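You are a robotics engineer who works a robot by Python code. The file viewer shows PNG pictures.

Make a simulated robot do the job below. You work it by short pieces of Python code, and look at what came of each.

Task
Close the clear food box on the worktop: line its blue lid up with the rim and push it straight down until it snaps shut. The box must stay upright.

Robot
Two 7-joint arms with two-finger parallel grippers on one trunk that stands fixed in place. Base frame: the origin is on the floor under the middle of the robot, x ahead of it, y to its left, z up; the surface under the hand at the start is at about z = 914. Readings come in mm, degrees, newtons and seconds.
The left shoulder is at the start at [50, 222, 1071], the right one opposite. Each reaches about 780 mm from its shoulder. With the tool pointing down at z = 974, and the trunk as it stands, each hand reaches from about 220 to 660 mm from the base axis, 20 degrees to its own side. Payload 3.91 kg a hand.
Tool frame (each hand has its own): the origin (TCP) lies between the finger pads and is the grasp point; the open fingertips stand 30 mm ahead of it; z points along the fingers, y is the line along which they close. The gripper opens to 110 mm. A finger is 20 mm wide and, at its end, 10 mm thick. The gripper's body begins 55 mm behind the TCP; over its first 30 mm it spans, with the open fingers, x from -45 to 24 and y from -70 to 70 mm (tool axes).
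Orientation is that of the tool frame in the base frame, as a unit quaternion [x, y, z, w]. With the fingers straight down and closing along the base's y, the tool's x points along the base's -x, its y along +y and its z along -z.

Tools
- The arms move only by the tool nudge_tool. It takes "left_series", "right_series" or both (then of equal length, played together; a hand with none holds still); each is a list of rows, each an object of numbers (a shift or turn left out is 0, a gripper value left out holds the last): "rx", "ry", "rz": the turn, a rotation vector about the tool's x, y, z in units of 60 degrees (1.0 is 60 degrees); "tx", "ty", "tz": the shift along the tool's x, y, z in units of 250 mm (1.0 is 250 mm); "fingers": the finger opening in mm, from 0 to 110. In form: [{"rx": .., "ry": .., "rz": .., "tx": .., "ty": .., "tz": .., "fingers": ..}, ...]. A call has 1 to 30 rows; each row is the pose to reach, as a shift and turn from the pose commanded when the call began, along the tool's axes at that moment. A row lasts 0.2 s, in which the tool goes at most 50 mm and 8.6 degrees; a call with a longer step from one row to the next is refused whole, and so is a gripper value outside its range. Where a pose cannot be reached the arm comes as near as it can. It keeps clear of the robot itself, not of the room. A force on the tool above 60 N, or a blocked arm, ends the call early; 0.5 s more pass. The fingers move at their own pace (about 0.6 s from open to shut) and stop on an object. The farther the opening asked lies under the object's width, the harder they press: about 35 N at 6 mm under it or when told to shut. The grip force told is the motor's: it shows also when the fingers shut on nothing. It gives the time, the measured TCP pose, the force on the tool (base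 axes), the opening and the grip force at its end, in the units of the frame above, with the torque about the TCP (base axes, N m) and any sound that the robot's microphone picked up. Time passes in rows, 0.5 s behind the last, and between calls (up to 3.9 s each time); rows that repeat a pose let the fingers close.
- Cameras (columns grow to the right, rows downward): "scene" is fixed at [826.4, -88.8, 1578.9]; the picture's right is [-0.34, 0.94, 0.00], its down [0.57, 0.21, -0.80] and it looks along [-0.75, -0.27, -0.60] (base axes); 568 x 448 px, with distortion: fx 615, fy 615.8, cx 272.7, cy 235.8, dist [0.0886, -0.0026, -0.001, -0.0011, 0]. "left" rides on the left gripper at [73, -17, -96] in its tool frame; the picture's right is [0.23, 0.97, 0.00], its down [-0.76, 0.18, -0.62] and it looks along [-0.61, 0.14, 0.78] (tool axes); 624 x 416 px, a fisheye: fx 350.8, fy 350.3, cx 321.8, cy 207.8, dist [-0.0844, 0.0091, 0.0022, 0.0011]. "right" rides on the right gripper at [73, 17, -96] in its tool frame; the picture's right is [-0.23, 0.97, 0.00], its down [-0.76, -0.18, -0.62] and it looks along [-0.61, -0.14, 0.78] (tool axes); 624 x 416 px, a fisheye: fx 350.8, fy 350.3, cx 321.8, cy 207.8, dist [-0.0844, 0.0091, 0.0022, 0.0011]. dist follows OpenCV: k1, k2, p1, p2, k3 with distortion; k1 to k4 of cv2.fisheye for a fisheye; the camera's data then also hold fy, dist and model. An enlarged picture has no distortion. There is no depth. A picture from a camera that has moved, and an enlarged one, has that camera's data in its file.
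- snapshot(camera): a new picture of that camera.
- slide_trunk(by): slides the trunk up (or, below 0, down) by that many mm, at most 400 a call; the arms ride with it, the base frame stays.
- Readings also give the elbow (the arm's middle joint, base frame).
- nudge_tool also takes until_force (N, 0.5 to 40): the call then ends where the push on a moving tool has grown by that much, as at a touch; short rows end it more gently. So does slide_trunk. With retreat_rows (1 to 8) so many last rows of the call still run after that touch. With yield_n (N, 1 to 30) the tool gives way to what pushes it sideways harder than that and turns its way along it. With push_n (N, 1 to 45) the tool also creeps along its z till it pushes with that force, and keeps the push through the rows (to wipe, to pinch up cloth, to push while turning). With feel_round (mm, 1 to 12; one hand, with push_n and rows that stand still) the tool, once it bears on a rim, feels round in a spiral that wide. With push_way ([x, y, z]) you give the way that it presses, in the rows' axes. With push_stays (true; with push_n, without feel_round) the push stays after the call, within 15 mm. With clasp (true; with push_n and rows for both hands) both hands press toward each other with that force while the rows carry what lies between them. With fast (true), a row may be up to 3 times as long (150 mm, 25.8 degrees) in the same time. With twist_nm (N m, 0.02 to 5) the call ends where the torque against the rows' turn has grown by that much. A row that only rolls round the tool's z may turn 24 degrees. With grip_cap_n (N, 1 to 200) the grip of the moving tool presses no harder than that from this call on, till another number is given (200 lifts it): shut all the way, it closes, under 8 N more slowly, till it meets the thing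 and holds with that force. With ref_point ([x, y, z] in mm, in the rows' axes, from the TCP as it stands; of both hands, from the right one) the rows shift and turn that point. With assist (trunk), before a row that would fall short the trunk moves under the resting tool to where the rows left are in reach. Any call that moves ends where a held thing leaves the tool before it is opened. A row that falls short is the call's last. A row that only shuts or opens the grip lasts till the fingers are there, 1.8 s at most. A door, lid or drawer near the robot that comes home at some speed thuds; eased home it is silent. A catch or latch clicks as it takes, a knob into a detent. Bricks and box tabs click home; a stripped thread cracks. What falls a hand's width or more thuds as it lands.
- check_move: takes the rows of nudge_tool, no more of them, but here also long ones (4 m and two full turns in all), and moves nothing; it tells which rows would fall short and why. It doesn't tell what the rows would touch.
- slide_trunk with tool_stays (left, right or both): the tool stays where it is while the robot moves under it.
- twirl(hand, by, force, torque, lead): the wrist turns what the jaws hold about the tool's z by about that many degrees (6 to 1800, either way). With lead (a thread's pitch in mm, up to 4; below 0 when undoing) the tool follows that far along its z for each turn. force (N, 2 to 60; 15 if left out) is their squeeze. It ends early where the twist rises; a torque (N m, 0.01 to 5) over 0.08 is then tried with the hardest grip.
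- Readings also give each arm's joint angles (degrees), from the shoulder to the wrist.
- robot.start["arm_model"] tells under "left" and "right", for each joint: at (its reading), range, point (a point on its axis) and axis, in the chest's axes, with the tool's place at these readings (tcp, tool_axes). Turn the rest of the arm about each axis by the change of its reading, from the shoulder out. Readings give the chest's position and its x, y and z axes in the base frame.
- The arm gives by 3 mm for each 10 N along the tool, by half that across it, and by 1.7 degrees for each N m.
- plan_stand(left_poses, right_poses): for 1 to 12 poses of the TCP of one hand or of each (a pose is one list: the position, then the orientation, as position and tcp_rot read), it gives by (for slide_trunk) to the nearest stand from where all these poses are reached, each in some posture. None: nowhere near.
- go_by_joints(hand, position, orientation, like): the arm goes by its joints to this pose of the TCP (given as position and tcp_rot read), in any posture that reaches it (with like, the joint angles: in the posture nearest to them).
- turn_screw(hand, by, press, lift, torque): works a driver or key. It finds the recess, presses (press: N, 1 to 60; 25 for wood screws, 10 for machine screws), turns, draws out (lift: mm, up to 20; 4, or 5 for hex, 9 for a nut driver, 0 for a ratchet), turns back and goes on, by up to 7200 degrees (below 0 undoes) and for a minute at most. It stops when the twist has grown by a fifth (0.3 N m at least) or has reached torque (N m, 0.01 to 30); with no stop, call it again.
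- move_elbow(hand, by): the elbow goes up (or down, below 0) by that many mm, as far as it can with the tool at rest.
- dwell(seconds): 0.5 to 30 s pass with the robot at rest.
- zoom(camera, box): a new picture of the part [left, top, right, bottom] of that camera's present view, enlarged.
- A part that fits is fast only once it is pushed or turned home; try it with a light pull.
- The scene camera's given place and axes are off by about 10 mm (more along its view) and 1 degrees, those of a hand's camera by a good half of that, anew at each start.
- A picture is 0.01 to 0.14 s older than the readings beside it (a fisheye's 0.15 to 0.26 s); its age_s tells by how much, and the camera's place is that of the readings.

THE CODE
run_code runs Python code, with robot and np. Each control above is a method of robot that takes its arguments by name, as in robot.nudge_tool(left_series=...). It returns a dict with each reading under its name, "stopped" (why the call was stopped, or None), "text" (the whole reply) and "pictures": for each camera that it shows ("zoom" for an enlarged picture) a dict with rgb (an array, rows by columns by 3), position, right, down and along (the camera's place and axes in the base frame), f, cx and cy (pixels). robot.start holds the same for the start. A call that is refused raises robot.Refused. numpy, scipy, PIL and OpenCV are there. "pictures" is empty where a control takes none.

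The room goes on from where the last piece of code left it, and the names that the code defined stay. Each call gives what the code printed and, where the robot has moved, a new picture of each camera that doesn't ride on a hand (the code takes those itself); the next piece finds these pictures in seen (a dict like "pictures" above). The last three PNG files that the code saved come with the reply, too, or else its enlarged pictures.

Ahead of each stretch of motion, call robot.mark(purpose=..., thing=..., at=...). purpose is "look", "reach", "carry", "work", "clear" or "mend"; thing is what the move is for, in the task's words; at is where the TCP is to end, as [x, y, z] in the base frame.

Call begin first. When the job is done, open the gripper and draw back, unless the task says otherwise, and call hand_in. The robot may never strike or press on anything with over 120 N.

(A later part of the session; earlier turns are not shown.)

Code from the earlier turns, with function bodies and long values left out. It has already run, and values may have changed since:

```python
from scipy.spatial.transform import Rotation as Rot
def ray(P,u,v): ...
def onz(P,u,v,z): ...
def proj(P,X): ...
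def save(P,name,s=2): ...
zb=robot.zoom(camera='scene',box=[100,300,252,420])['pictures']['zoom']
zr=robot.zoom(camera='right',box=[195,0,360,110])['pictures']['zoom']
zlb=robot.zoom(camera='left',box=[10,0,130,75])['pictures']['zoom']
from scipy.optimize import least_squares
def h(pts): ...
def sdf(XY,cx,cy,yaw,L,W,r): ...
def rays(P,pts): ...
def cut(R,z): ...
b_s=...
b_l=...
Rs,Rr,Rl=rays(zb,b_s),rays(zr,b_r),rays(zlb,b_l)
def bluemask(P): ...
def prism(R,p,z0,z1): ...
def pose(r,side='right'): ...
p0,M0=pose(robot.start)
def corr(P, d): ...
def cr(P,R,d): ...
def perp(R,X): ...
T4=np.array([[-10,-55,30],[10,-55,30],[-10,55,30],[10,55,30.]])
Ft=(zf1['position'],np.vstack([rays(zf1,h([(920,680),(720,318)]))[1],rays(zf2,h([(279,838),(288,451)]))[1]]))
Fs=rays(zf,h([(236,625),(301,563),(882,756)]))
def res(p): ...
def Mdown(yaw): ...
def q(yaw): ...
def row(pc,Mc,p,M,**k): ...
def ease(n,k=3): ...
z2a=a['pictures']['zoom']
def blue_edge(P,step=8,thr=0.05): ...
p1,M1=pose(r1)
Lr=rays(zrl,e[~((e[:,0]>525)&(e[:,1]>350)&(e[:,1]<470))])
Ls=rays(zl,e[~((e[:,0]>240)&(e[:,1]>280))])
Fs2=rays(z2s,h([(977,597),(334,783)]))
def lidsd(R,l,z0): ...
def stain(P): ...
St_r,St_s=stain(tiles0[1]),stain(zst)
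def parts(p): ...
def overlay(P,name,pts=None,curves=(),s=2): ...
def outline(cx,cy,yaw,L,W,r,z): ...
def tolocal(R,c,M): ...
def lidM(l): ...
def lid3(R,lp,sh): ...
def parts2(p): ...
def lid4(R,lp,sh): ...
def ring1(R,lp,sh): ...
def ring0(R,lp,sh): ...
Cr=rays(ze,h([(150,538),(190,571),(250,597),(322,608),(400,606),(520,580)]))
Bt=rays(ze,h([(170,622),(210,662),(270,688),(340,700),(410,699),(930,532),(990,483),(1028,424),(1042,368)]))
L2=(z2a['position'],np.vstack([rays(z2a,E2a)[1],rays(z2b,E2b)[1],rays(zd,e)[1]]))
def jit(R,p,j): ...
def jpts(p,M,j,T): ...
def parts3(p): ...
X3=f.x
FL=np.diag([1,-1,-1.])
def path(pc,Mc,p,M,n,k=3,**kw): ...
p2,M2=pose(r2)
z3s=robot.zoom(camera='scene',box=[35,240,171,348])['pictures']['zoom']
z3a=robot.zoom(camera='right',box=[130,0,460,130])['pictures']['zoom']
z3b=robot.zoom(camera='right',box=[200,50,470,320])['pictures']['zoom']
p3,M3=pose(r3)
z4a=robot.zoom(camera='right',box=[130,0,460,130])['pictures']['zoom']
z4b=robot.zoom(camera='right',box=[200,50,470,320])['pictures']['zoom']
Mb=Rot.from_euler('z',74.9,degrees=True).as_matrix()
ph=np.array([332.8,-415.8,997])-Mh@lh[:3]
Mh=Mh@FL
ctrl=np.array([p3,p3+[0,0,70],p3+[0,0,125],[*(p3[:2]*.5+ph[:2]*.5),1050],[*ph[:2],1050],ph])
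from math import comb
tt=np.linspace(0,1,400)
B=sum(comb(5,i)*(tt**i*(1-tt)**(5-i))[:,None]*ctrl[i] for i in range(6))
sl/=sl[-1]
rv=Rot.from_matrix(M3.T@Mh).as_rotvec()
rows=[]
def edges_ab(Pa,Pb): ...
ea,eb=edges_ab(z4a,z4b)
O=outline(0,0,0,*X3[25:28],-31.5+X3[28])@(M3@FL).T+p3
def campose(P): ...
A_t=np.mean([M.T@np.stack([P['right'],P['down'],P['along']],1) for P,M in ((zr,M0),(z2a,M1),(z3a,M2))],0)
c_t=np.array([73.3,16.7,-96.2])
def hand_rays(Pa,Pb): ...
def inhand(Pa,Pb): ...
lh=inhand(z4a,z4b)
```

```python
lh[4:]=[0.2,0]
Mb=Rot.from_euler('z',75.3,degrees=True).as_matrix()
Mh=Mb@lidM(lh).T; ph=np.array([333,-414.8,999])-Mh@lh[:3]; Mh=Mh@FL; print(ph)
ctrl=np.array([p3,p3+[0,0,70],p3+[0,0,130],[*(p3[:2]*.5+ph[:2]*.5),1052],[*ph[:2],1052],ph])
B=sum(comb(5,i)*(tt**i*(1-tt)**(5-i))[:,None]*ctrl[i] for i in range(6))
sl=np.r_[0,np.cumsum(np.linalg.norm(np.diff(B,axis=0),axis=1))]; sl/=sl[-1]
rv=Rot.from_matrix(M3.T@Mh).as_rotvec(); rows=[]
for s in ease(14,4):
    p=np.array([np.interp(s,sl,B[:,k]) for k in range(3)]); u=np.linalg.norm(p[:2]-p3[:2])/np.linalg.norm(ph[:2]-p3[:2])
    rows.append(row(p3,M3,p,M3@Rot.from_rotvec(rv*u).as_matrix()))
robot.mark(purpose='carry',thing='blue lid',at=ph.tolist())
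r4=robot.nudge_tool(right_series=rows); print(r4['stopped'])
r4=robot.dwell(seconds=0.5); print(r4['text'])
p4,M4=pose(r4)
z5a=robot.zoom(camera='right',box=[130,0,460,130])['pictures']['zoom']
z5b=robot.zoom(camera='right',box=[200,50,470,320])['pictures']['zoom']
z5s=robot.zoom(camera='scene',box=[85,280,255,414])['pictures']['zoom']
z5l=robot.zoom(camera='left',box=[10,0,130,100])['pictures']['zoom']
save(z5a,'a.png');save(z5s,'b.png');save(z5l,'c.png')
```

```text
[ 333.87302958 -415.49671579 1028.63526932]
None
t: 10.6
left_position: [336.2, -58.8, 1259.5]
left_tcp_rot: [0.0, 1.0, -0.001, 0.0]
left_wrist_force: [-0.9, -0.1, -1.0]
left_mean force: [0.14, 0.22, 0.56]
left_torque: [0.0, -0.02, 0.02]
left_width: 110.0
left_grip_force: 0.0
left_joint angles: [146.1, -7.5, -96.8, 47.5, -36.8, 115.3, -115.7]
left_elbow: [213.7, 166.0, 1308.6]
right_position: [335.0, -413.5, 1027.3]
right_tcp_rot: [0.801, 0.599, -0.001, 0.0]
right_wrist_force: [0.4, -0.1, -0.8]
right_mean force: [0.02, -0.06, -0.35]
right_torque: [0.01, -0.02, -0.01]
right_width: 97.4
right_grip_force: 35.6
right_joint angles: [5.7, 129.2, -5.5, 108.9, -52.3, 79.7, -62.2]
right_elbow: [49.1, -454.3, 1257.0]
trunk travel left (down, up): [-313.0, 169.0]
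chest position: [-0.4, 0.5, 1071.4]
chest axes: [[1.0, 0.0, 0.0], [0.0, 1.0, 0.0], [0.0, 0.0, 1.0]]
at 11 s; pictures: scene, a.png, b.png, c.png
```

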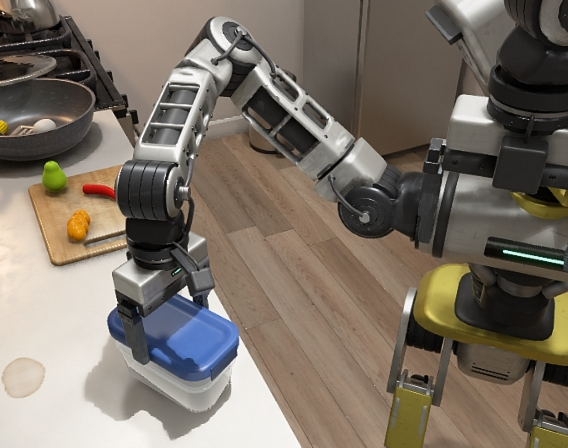

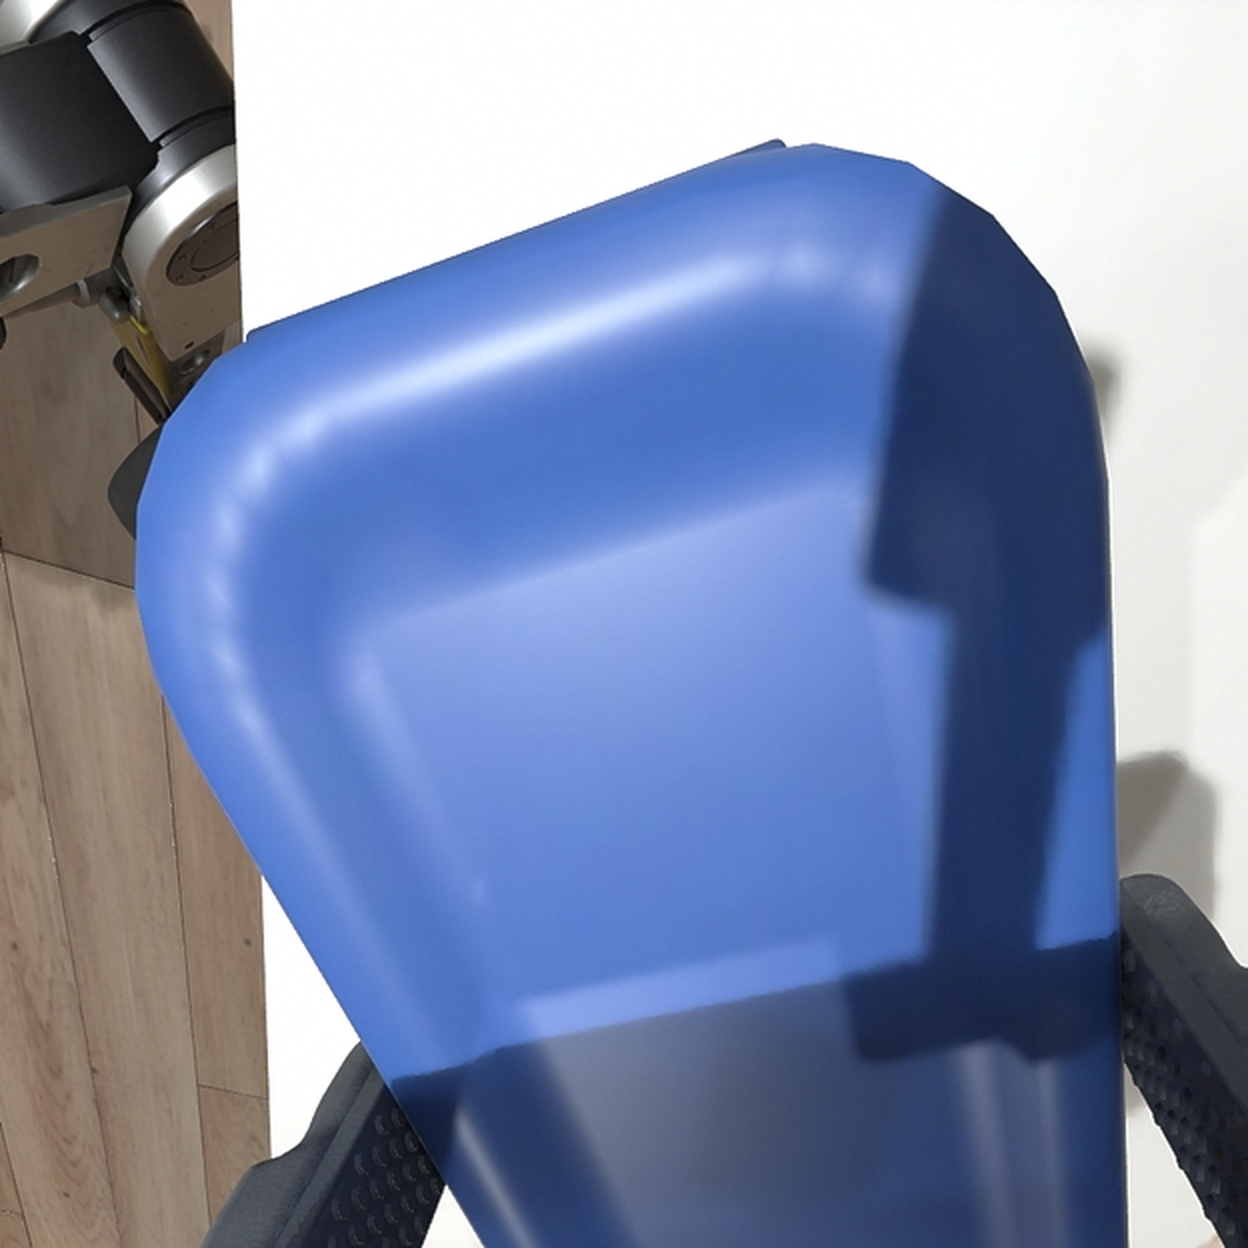

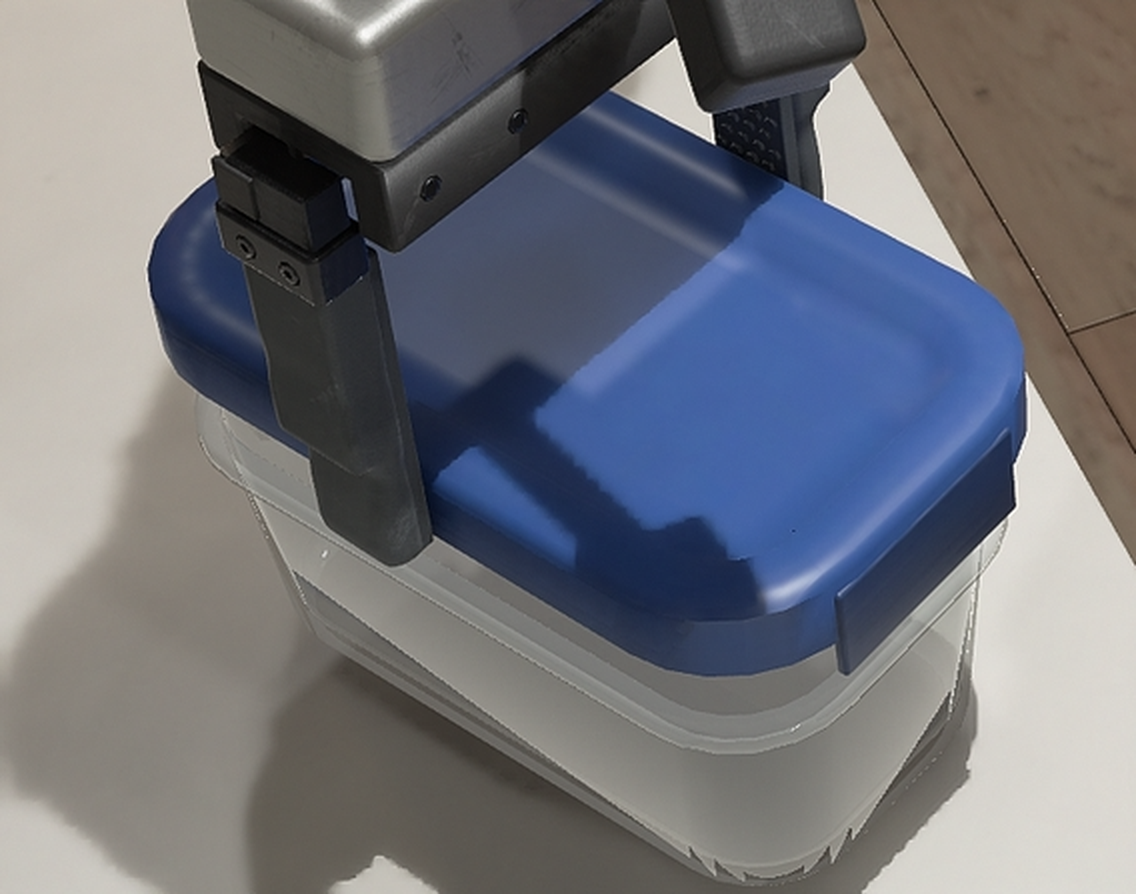

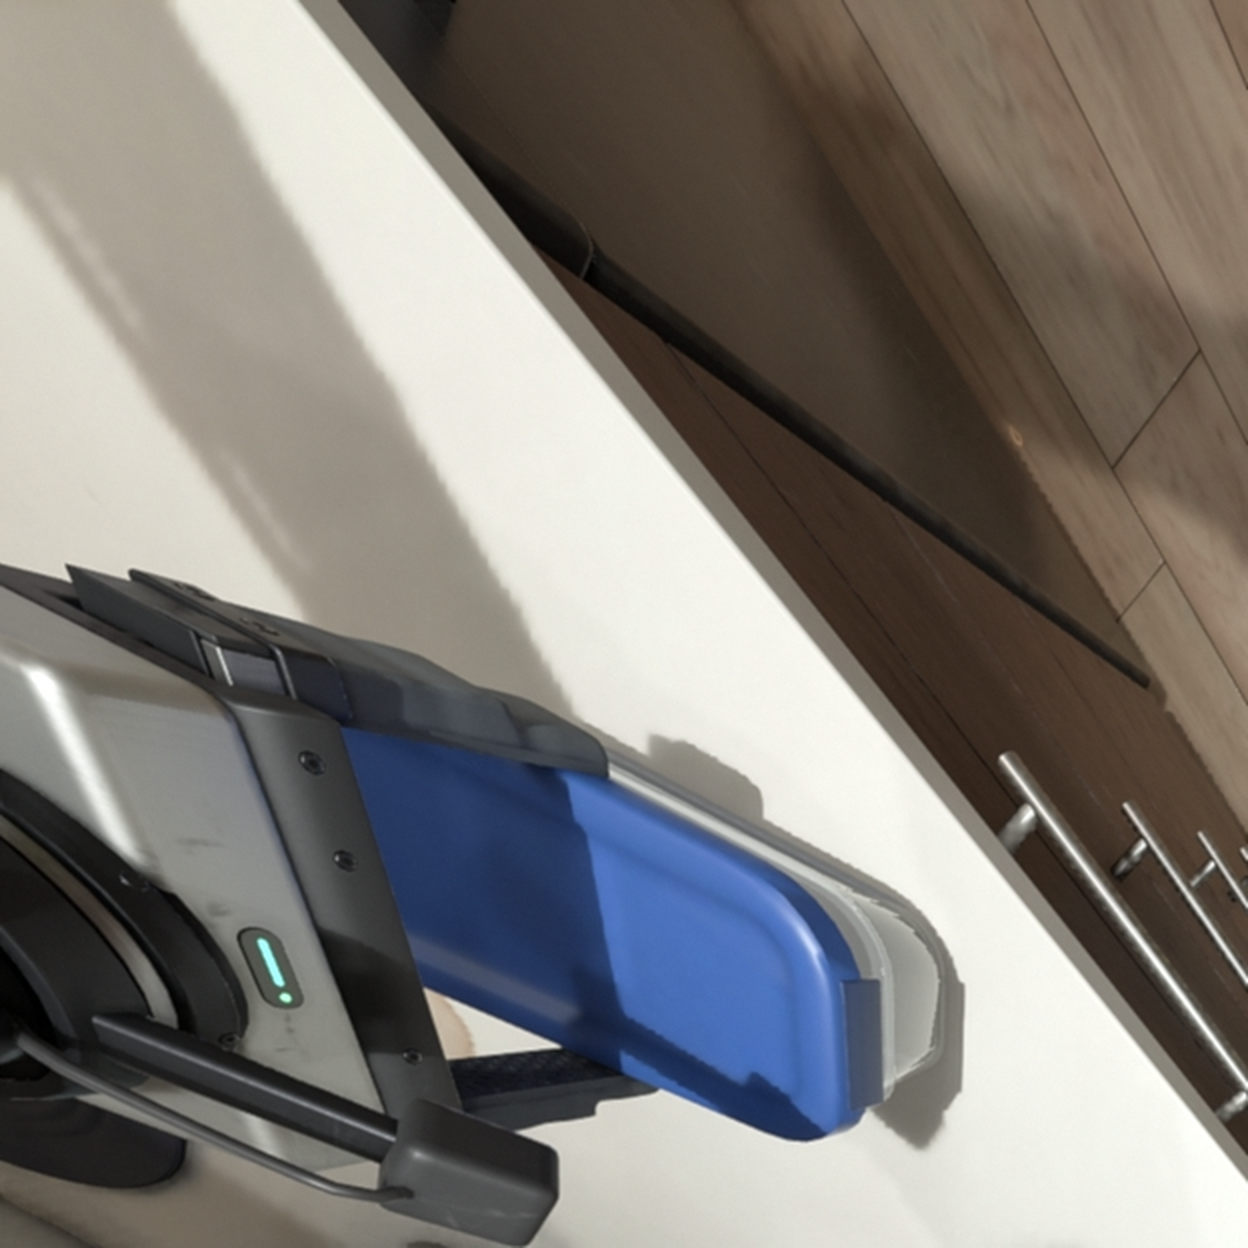

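```python
pc4,Mc4=campose(z5a); print(pc4,Rot.from_matrix(Mc4@FL).as_euler('ZYX',degrees=True),Rot.from_matrix(M4@FL).as_euler('ZYX',degrees=True))
pm4=(pc4+p4)/2
lh=inhand(z4a,z4b)
def lidworld(p,M,lh): return np.r_[p+M@FL@lh[:3],Rot.from_matrix(M@FL@lidM(lh)).as_euler('ZYX',degrees=True)]
lw=lidworld(pm4,M4,lh); print(lw.round(2))
e=blue_edge(z5s,8,.07); x,y=(e*2).T
keep=((x<212)&(y>185))|((x<300)&(y>395)&(np.abs(y-(390+(x-195)*.585))<8))|((x>440)&(x<825)&(y>540))|((x>830)&(y<450)&(y>195))|((x>620)&(x<705)&(y<150))
e5s=e[keep]; H_s=rays(z5s,e5s)
e=blue_edge(z5l,6,.07); x,y=(e*2).T
e5l=e[((x>615)&(y<965)&(y>770))|((x>670)&(x<855)&(y>1085))|((x>440)&(x<550)&(y>985))]; H_l=rays(z5l,e5l)
e=blue_edge(zlb,12,.07); x,y=(e*2).T; Ll=rays(zlb,e[~((x>375)&(y>685))])
Rl=rays(zlb,np.vstack([b_l,h([(660,813),(780,876),(880,930),(915,958)])]))
Hh=tolocal((z4a['position'],hand_rays(z4a,z4b)[1]),np.zeros(3),np.eye(3)); pc3,Mc3=campose(z4a); pc0,Mc0=campose(zr)
Fs3=rays(z3s,h([(878,454),(282,620)])); pm2=(p2+campose(z3a)[0])/2
Fs4=rays(z5s,h([(433,545)]))
def parts4(p):
    dr,ds,b,lp,sh=p[:6],p[6:12],p[12:19],p[19:25],p[25:32]; zt=p[32]; j0,j1=p[33:39],p[39:45]; dl=p[45:51]; lw=p[51:57]; lh=p[57:63]; th=p[63]
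    v0=lambda R:jit(cr(zr,R,dr),p0,j0); v1=lambda R:jit(cr(z2a,R,dr),p1,j1); vs=lambda R:cr(zb,R,ds); vl=lambda R:cr(zlb,R,dl)
    bx=lambda R:prism(R,b[:6],b[6]-th,b[6])
    return dict(pr=np.r_[dr/[.5,.5,.5,3,3,3],dl/[.7,.7,.7,4,4,4],ds/[1,1,1,7,7,14],(zt-914)/1.,(sh[4]-0)/1.5,(sh[5]-2)/2,(sh[6]-2)/2,j0/[.12,.12,.12,.6,.6,.6],j1/[.3,.3,1.5,2,2,3],(th-3)/2],
      ft=perp(cr(zr,Ft,dr),pc0+T4@Mc0.T)/.3,fs=perp(vs(Fs),p0+T4[:3]@M0.T)/1.,fs2=perp(vs(Fs2),p1+T4[[1,3]]@M1.T)/1.5,fs3=perp(vs(Fs3),pm2+T4[[1,3]]@M2.T)/1.,
      fs4=perp(vs(Fs4),pm4+np.array([[10,48.7,30]])@M4.T)/1.,
      br=bx(v0(Rr))/.3,bs=bx(vs(Rs))/.7,bl=bx(vl(Rl))/1.,
      lr=lid4(v0(Lr),lp,sh)/.6,ls=lid4(vs(Ls),lp,sh)/.8,l2=lid4(v1(L2),lp,sh)/.5,cr=ring1(vs(Cr),lp,sh)/.5,bt=ring0(vs(Bt),lp,sh)/.5,ll=lid4(vl(Ll),lp,sh)/1.,
      st=(cut(v0(St_r),zt)-cut(vs(St_s),zt)).ravel()/.5,
      hs=lid4(vs(H_s),lw,sh)/.6,hl=lid4(vl(H_l),lw,sh)/1.,hh=lid4(tolocal(cr(z4a,Hh,dr),pc3,Mc3@FL),lh,sh)/.4,
      kin=(lidworld(pm4,M4,lh)-lw)/[.7,.7,.7,.15,.15,.15])
f=least_squares(lambda p:np.concatenate(list(parts4(p).values())),np.r_[X3,np.zeros(6),lw,lh,3],loss='soft_l1')
X4=f.x; C=np.linalg.inv(f.jac.T@f.jac); sd=np.sqrt(np.diag(C))
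for n,s in dict(dr=slice(0,6),ds=slice(6,12),box=slice(12,19),lid0=slice(19,25),sh=slice(25,33),j=slice(33,45),dl=slice(45,51),lw=slice(51,57),lh=slice(57,64)).items(): print(n,X4[s].round(2),sd[s].round(2))
pp=parts4(X4);print({k:round(float(np.sqrt(np.mean(v**2))),2) for k,v in pp.items()})
print('box-lid',X4[[12,13,14]]-X4[[51,52,54]],[np.sqrt(C[a,a]+C[b,b]-2*C[a,b]) for a,b in((12,51),(13,52),(14,54))])
def lidring(lw,z): return outline(0,0,0,*X4[25:28],z)@lidM(lw).T+lw[:3]
for P,d,n,e in ((z5s,X4[6:12],'a.png',e5s),(z5l,X4[45:51],'b.png',e5l)):
    Q=corr(P,d); overlay(P,n,e,[(proj(Q,lidring(X4[51:57],0)),(255,255,0)),(proj(Q,outline(*X4[12:19])),(0,255,0))])
Q=corr(zb,X4[6:12]); overlay(zb,'c.png',b_s,[(proj(Q,outline(*X4[12:18],X4[18]-t)),(0,255,0)) for t in (0,X4[63])])
```

```text
[ 334.04200687 -414.99511596 1027.45448403] [73.66070187  0.18063737  0.07830122] [73.57945423  0.0917509   0.0686128 ]
lid in hand [  0.32   1.03 -29.64   1.6    0.32   0.09] 0.04301003398872005 [ 240.3 -594.   948.2]
[ 333.58 -413.68  997.74   75.17    0.41    0.17]
dr [ 0.15  0.33 -0.23 -0.4  -0.79  3.47] [0.25 0.23 0.16 0.66 0.67 0.48]
ds [ 0.28 -1.36  0.1   8.69 -6.74 20.25] [0.15 0.16 0.2  1.97 2.   2.66]
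box [ 332.41 -414.93   75.66  160.26   89.16   25.27  974.19] [0.74 0.65 0.23 0.6  0.39 0.52 0.97]
lid0 [ 240.45 -593.83  917.87   45.16    3.14   -0.11] [1.   0.99 1.13 0.23 0.26 0.26]
sh [169.3   97.26  29.84  14.58   0.12   2.08   2.15 914.43] [0.73 0.42 0.31 0.45 0.2  1.29 1.48 0.99]
j [-0.05  0.19 -0.09 -0.46 -0.92 -0.2   0.05 -0.15  1.4   0.5   1.22  1.28] [0.13 0.25 0.15 0.77 0.92 0.61 0.27 0.29 0.22 0.96 0.98 0.85]
dl [ 1.01  0.28  1.12 -8.9   1.26 14.5 ] [0.39 0.38 0.2  1.94 2.83 3.16]
lw [ 336.72 -414.15 1003.9    77.97    3.38   -1.23] [0.84 0.71 1.2  0.51 0.57 0.42]
lh [  0.71   0.51 -29.95   1.77   0.57  -1.27   3.73] [0.45 0.21 0.71 0.21 0.29 0.44 0.83]
{'pr': 1.07, 'ft': 0.65, 'fs': 0.35, 'fs2': 0.5, 'fs3': 0.61, 'fs4': 0.53, 'br': 0.55, 'bs': 0.78, 'bl': 0.81, 'lr': 0.29, 'ls': 0.39, 'l2': 0.19, 'cr': 0.66, 'bt': 0.36, 'll': 0.69, 'st': 0.2, 'hs': 0.58, 'hl': 11.34, 'hh': 0.32, 'kin': 11.05}
box-lid [-4.30737754 -0.78131832 -2.30828329] [np.float64(0.5232737792387877), np.float64(0.5368844356963465), np.float64(0.4850234195320452)]
at 11 s; pictures: a.png, b.png, c.png
```

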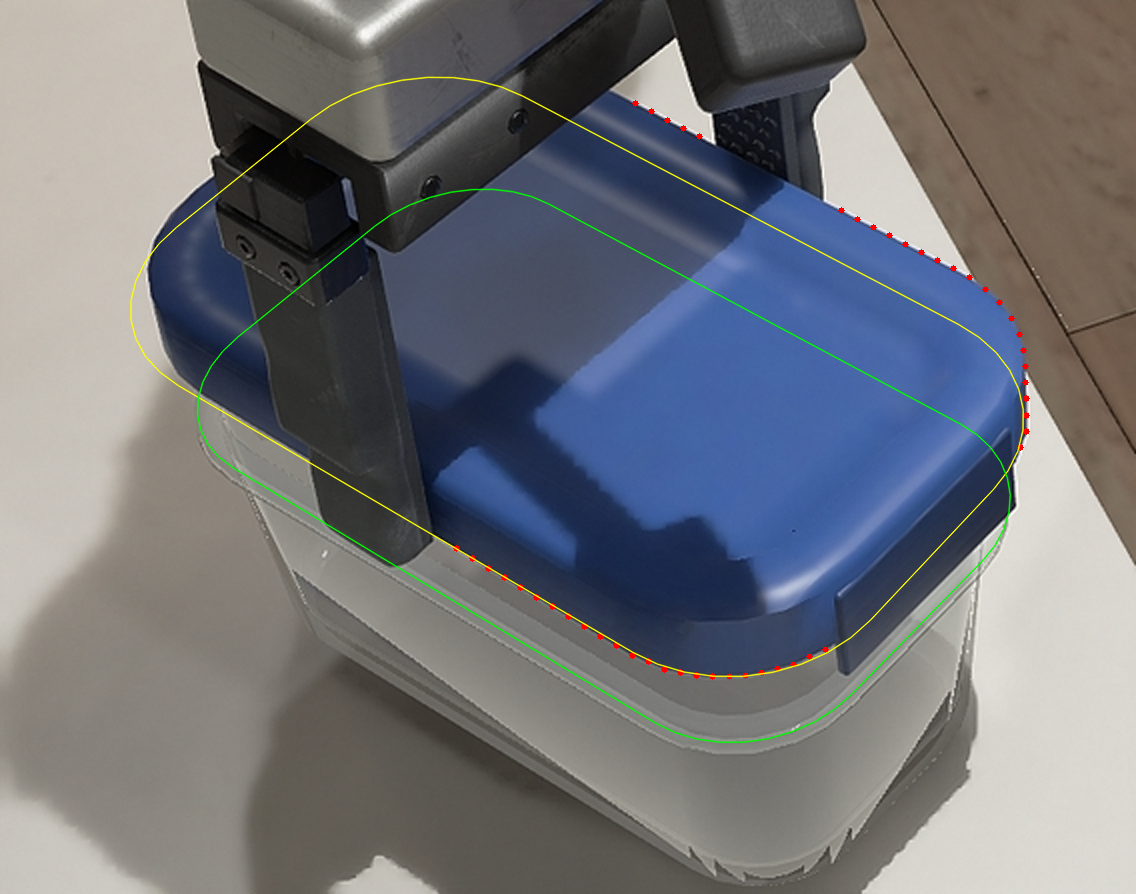

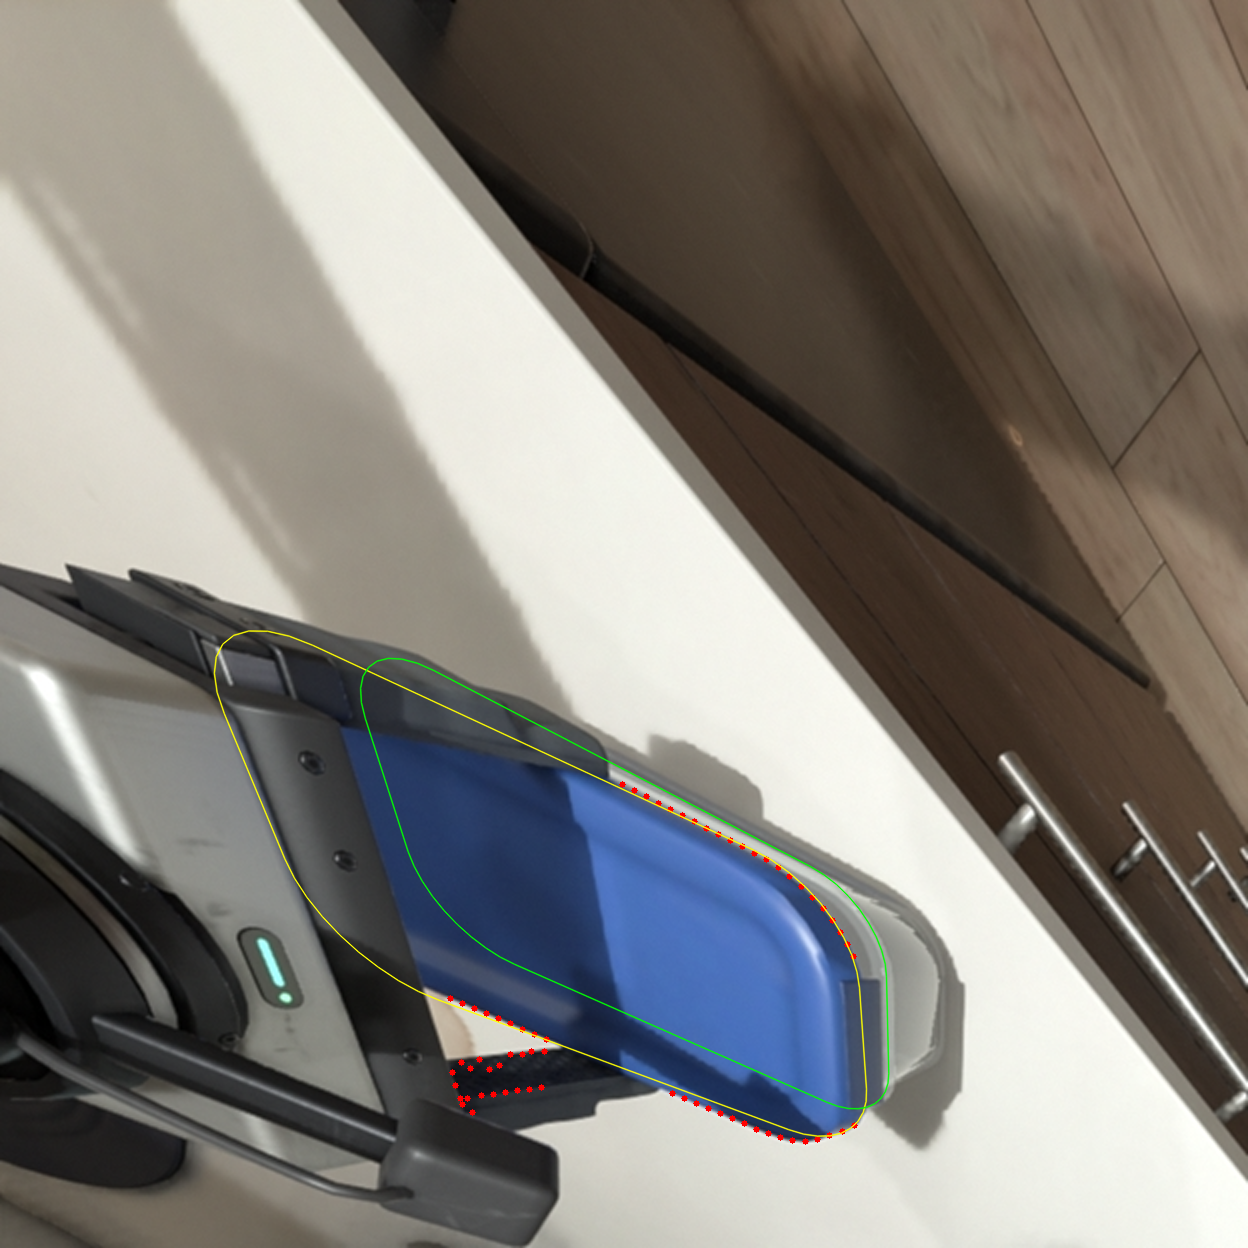

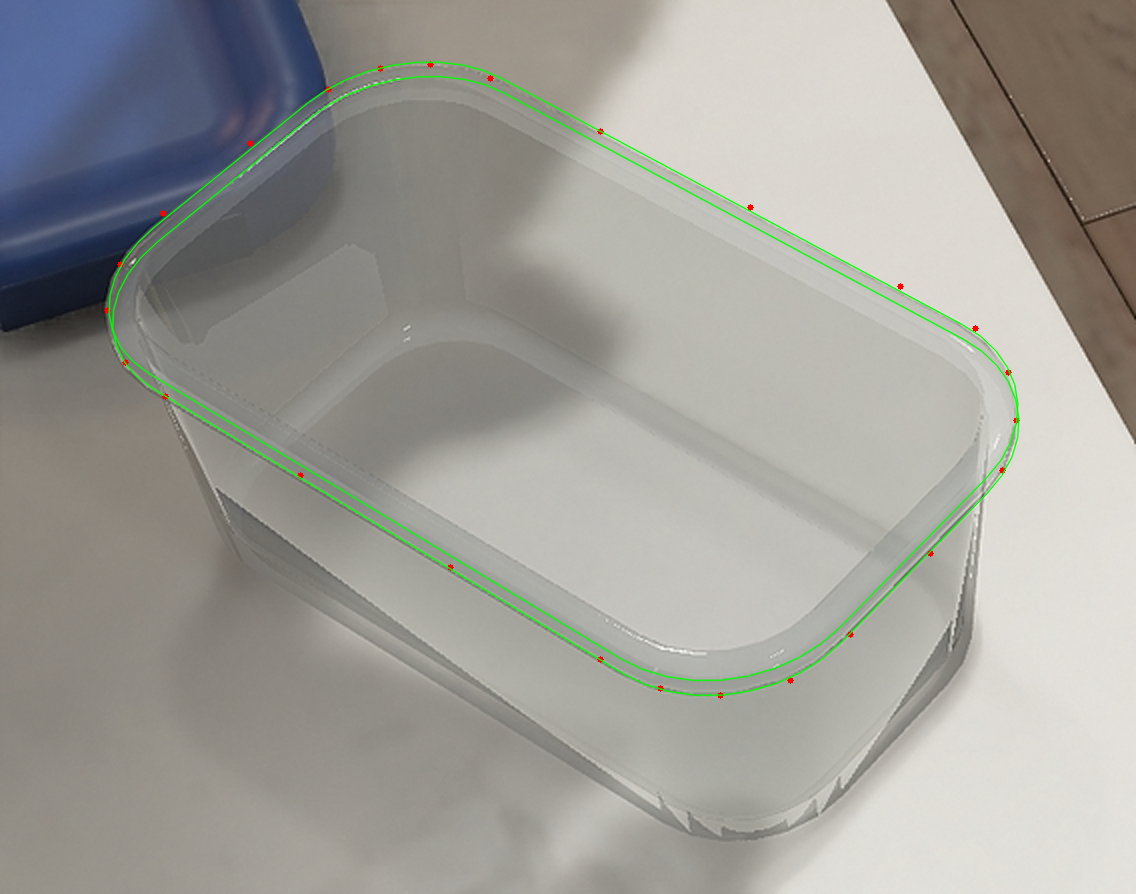

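```python
x,y=(e5l*2).T; e5l=e5l[~((x<560)&(y>995+(x-440)*.43+6))]; H_l=rays(z5l,e5l)
e5s=np.vstack([e5s,h([(200,187),(160,230),(148,265),(151,305),(166,355),(195,389),(240,416),(300,451)])]); H_s=rays(z5s,e5s)
Rs=rays(zb,np.delete(b_s,[2,3,9,10,11],0))
f=least_squares(lambda p:np.concatenate(list(parts4(p).values())),np.r_[X3,np.zeros(6),lw,lh,3])
X4=f.x; C=np.linalg.inv(f.jac.T@f.jac); sd=np.sqrt(np.diag(C))
for n,s in dict(dr=slice(0,6),ds=slice(6,12),box=slice(12,19),lid0=slice(19,25),sh=slice(25,33),j=slice(33,45),dl=slice(45,51),lw=slice(51,57),lh=slice(57,64)).items(): print(n,X4[s].round(2),sd[s].round(2))
pp=parts4(X4);print({k:round(float(np.sqrt(np.mean(v**2))),2) for k,v in pp.items()})
print('box-lid',X4[[12,13,14]]-X4[[51,52,54]],[np.sqrt(C[a,a]+C[b,b]-2*C[a,b]) for a,b in((12,51),(13,52),(14,54))])
for P,d,n,e in ((z5s,X4[6:12],'a.png',e5s),(z5l,X4[45:51],'b.png',e5l)):
    Q=corr(P,d); overlay(P,n,e,[(proj(Q,lidring(X4[51:57],0)),(255,255,0)),(proj(Q,outline(*X4[12:18],X4[18]-X4[63])),(0,255,0))])
```

```text
dr [ 0.21  0.08 -0.24  0.26 -0.61  3.29] [0.15 0.18 0.11 0.53 0.43 0.38]
ds [ 0.42 -1.16  0.3   7.28 -4.14 12.66] [0.12 0.12 0.15 1.56 1.63 1.98]
box [ 332.74 -415.27   75.62  161.     89.52   24.95  972.75] [0.49 0.47 0.18 0.49 0.32 0.46 0.72]
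lid0 [ 240.43 -594.2   917.78   44.95    3.55   -0.2 ] [0.75 0.76 0.88 0.18 0.19 0.23]
sh [169.47  97.36  29.75  14.68  -0.03   2.13   2.11 913.72] [0.6  0.39 0.3  0.4  0.19 1.27 1.42 0.81]
j [-0.04  0.05 -0.   -0.5  -0.21 -0.01 -0.21 -0.06  1.33  0.74  1.08  1.86] [0.11 0.11 0.1  0.53 0.51 0.55 0.24 0.24 0.17 0.75 0.77 0.64]
dl [ 0.58  0.84  0.71 -5.84 -1.16  6.24] [0.28 0.27 0.14 1.41 2.19 1.99]
lw [ 333.92 -413.67  997.76   75.2     0.42    0.37] [0.49 0.46 0.75 0.18 0.19 0.29]
lh [  0.57   0.44 -30.77   1.63   0.35   0.27   4.61] [0.34 0.18 0.62 0.16 0.18 0.32 0.69]
{'pr': 0.7, 'ft': 0.75, 'fs': 0.45, 'fs2': 0.48, 'fs3': 0.61, 'fs4': 0.47, 'br': 0.54, 'bs': 0.48, 'bl': 0.81, 'lr': 0.22, 'ls': 0.31, 'l2': 0.19, 'cr': 0.62, 'bt': 0.44, 'll': 0.57, 'st': 0.3, 'hs': 0.21, 'hl': 0.22, 'hh': 0.25, 'kin': 0.7}
box-lid [-1.17949771 -1.59253879  0.41534316] [np.float64(0.30524391872602874), np.float64(0.3420672345485532), np.float64(0.17268514815264635)]
at 11 s; pictures: a.png, b.png
```

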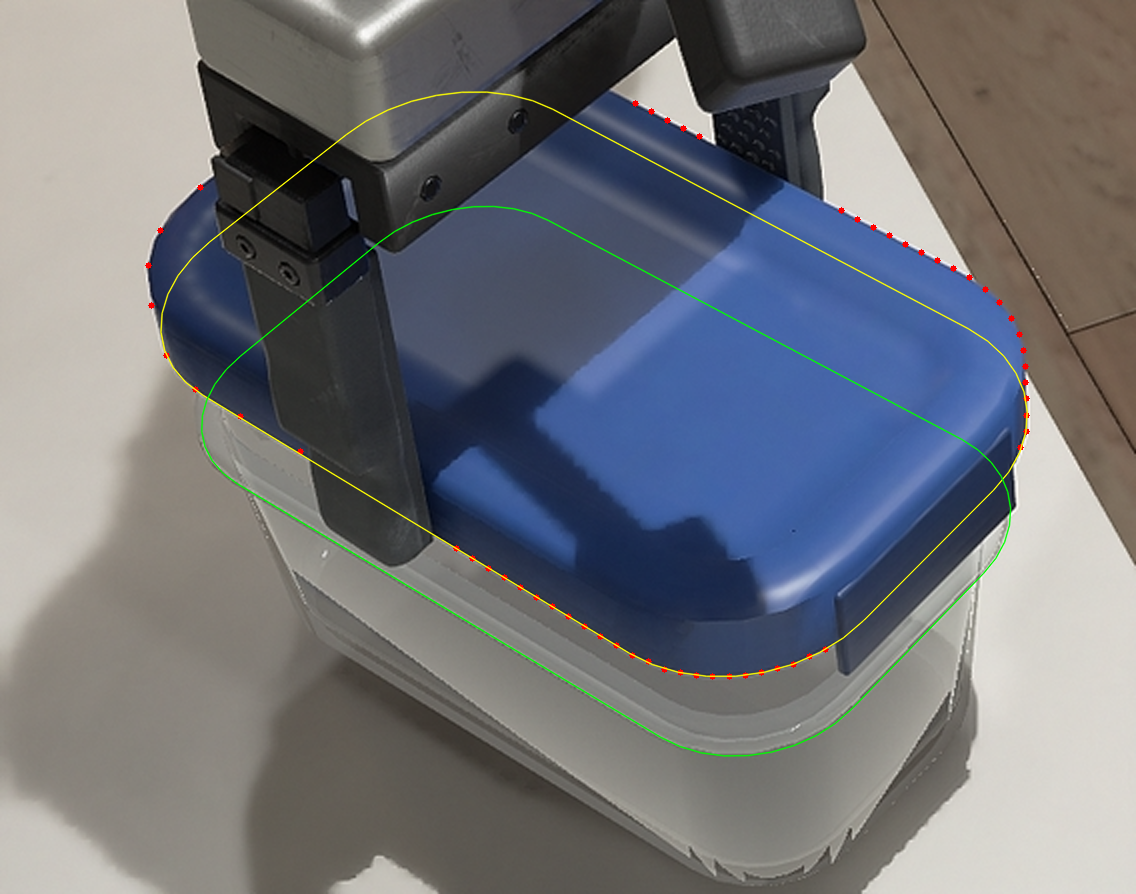

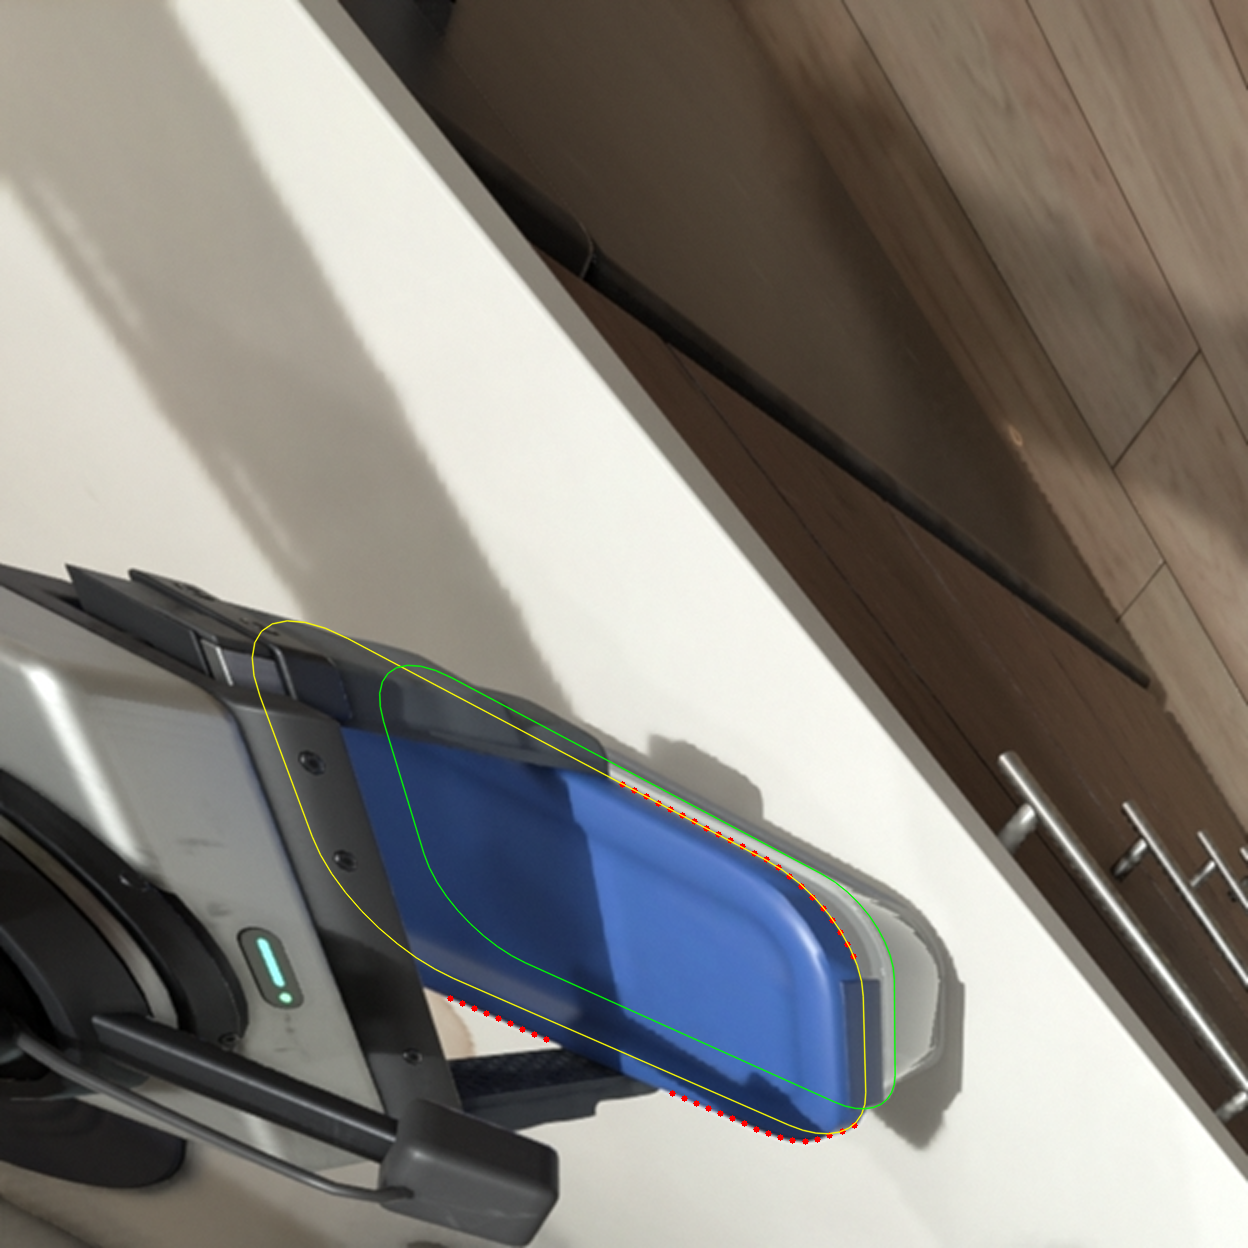

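```python
lw=X4[51:57]; dW=Rot.from_euler('z',X4[14],degrees=True).as_matrix()@lidM(np.r_[lw[:4],0.4,0.25]).T
pa=np.array([X4[12],X4[13],lw[2]])+dW@(p4-lw[:3]); Ma=dW@M4; print(pa)
rv=Rot.from_matrix(M4.T@Ma).as_rotvec(); rows=[]
for d in [4,9,14,19,23,26,29,31.5,34,36,38,40,42,44]:
    u=min(1,d/14); rows.append(row(p4,M4,p4+(pa-p4)*u-[0,0,d],M4@Rot.from_rotvec(rv*u).as_matrix()))
robot.mark(purpose='carry',thing='blue lid',at=(pa-[0,0,37]).tolist())
r5=robot.nudge_tool(right_series=rows,until_force=6); print(r5['text'])
p5,M5=pose(r5)
z6s=robot.zoom(camera='scene',box=[85,285,255,419])['pictures']['zoom']
z6l=robot.zoom(camera='left',box=[30,0,130,90])['pictures']['zoom']
save(z6s,'b.png');save(z6l,'c.png')
```

```text
[ 333.64315005 -415.25245392 1027.30645534]
t: 12.9
left_position: [336.2, -58.7, 1259.6]
left_tcp_rot: [0.0, 1.0, -0.001, 0.0]
left_wrist_force: [0.4, -0.2, 0.3]
left_torque: [0.02, 0.03, -0.02]
left_width: 110.0
left_grip_force: 0.0
left_joint angles: [146.1, -7.5, -96.8, 47.5, -36.8, 115.3, -115.7]
left_elbow: [213.7, 166.0, 1308.6]
right_position: [333.3, -413.2, 999.8]
right_tcp_rot: [0.798, 0.603, 0.005, 0.005]
right_wrist_force: [0.9, -1.0, -0.8]
right_torque: [-0.01, 0.03, -0.01]
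right_width: 97.2
right_grip_force: 34.6
right_joint angles: [5.8, 126.9, -8.3, 112.2, -56.0, 75.4, -61.0]
right_elbow: [52.0, -460.7, 1247.8]
right joints allow a turn about the tool's z of: [250.0, -120.0]
trunk travel left (down, up): [-313.0, 170.0]
chest position: [-1.0, 0.4, 1069.7]
chest axes: [[1.0, 0.0, 0.0], [0.0, 1.0, 0.0], [0.0, 0.0, 1.0]]
stopped in row 9 (right hand): the force on the tool changed by as much as was asked; the commanded pose now lies on the row's line, as far along as the tool got
at 13 s; pictures: scene, b.png, c.png
```

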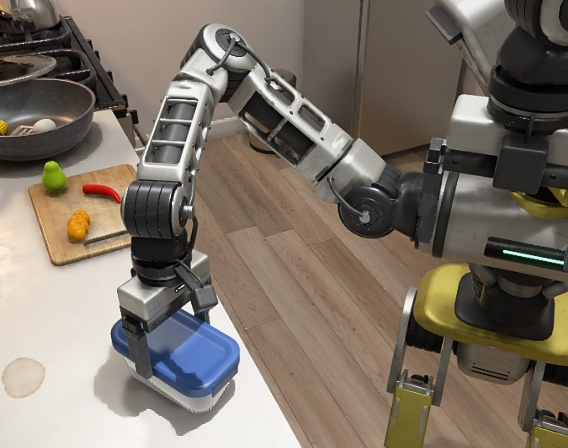

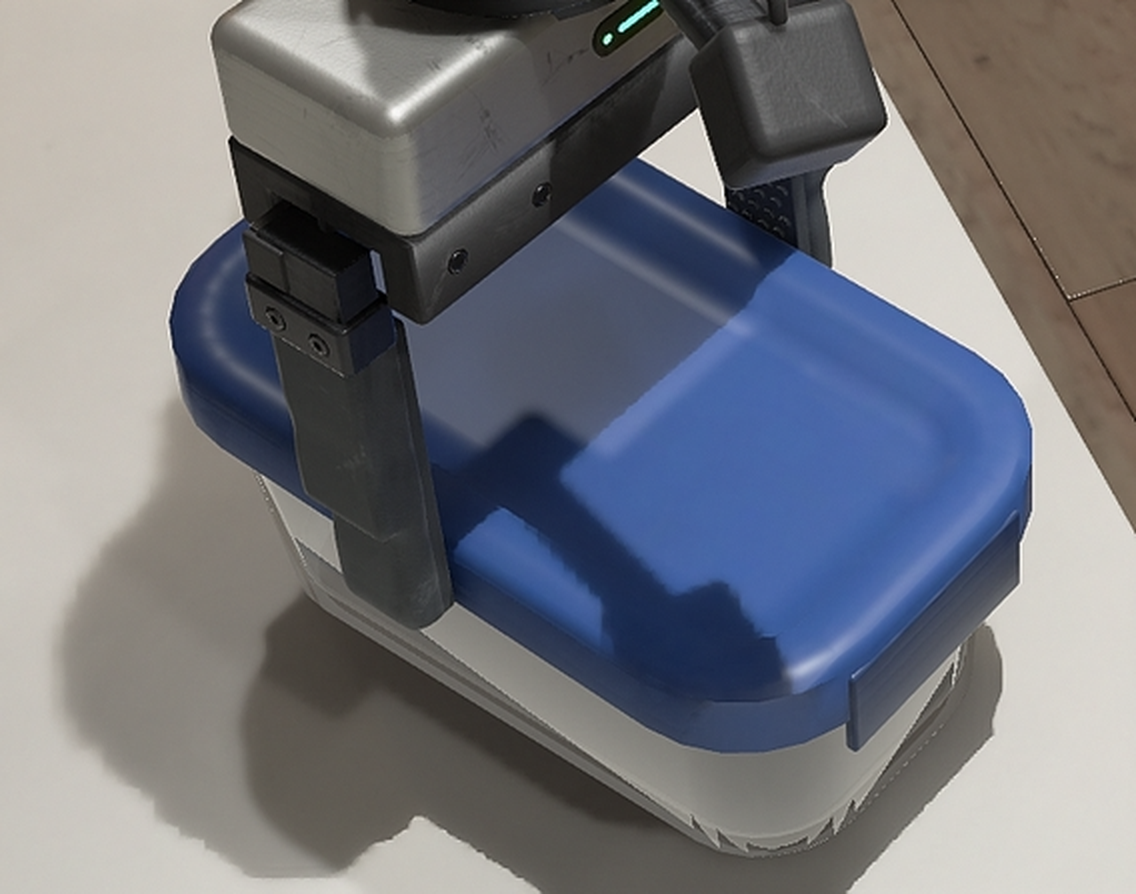

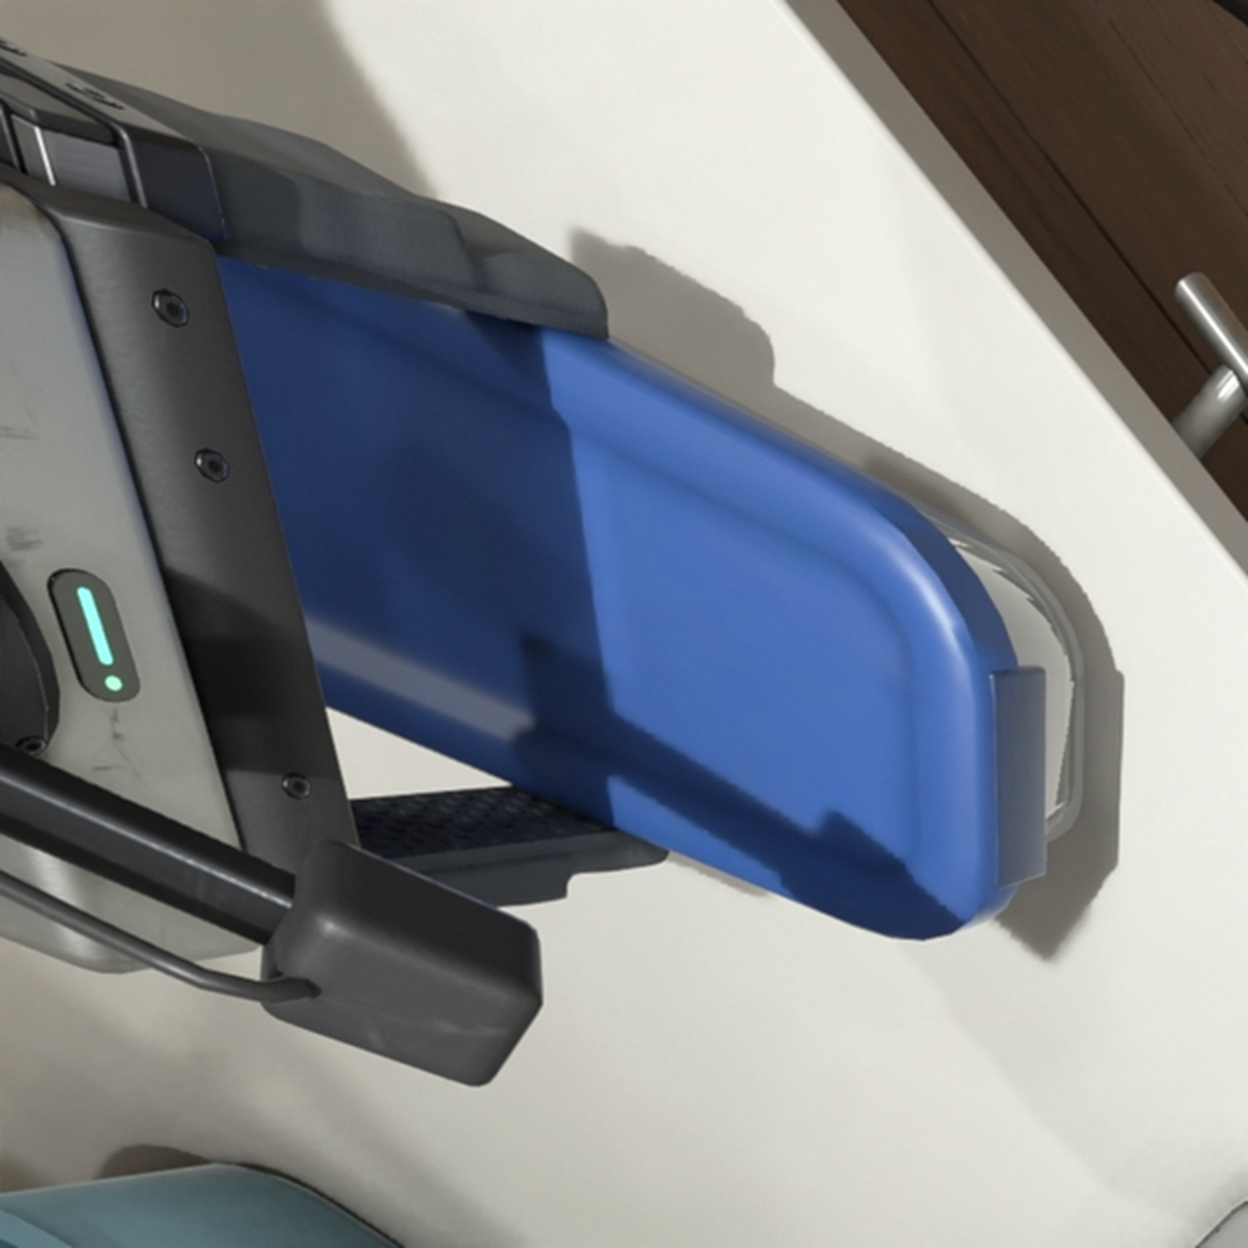

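```python
z6a=robot.zoom(camera='right',box=[130,0,460,130])['pictures']['zoom']
z6b=robot.zoom(camera='right',box=[200,50,470,320])['pictures']['zoom']
sh=X4[25:32]; DR,DS,DL=X4[:6],X4[6:12],X4[45:51]
def fitlid(views,x0,names=None):
    # views: (picture, correction); edge points are kept where they lie near the model's outline
    E=[blue_edge(P,6,.07) for P,_ in views]; RR=[cr(P,rays(P,e),d) for (P,d),e in zip(views,E)]; x=np.array(x0,float)
    for sc in (2,1,.4,.25):
        g=least_squares(lambda x:np.concatenate([lid4(R,x,sh) for R in RR]),x,loss='cauchy' if sc>.5 else 'arctan',f_scale=sc); x=g.x
    print('lid',x.round(2),[(int((np.abs(lid4(R,x,sh))<.5).sum()),len(e)) for R,e in zip(RR,E)])
    for (P,d),e,R,n in zip(views,E,RR,names or []):
        if n: overlay(P,n,e[np.abs(lid4(R,x,sh))<.5],[(proj(corr(P,d),lidring(x,z)),(255,255,0)) for z in (0,sh[3])])
    return x
z6l_=dict(z6l); z6l_.update({k:zlb[k] for k in('position','right','down','along')})
pc5,Mc5=campose(z6a); print(pc5,Rot.from_matrix(Mc5@FL).as_euler('ZYX',degrees=True))
x0=lidworld(p5,M5,X4[57:63]); print(x0)
xw=fitlid([(z6s,DS),(z6l_,DL)],x0,['a.png'])
xh=fitlid([(z6a,DR),(z6b,DR)],x0,['b.png','c.png'])
```

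```text
[ 332.74530221 -414.56401664 1000.75646638] [74.09292266 -0.08555154 -0.83889502]
[ 333.46617452 -412.59564612  969.0235227    75.77894637    0.25630423   -0.53285906]
lid [ 338.14 -416.95  978.38   81.6    12.25    0.1 ] [(47, 179), (41, 237)]
lid [ 332.72 -414.68  970.32   75.36    3.39    0.02] [(200, 270), (98, 257)]
at 13 s; pictures: a.png, b.png, c.png
```

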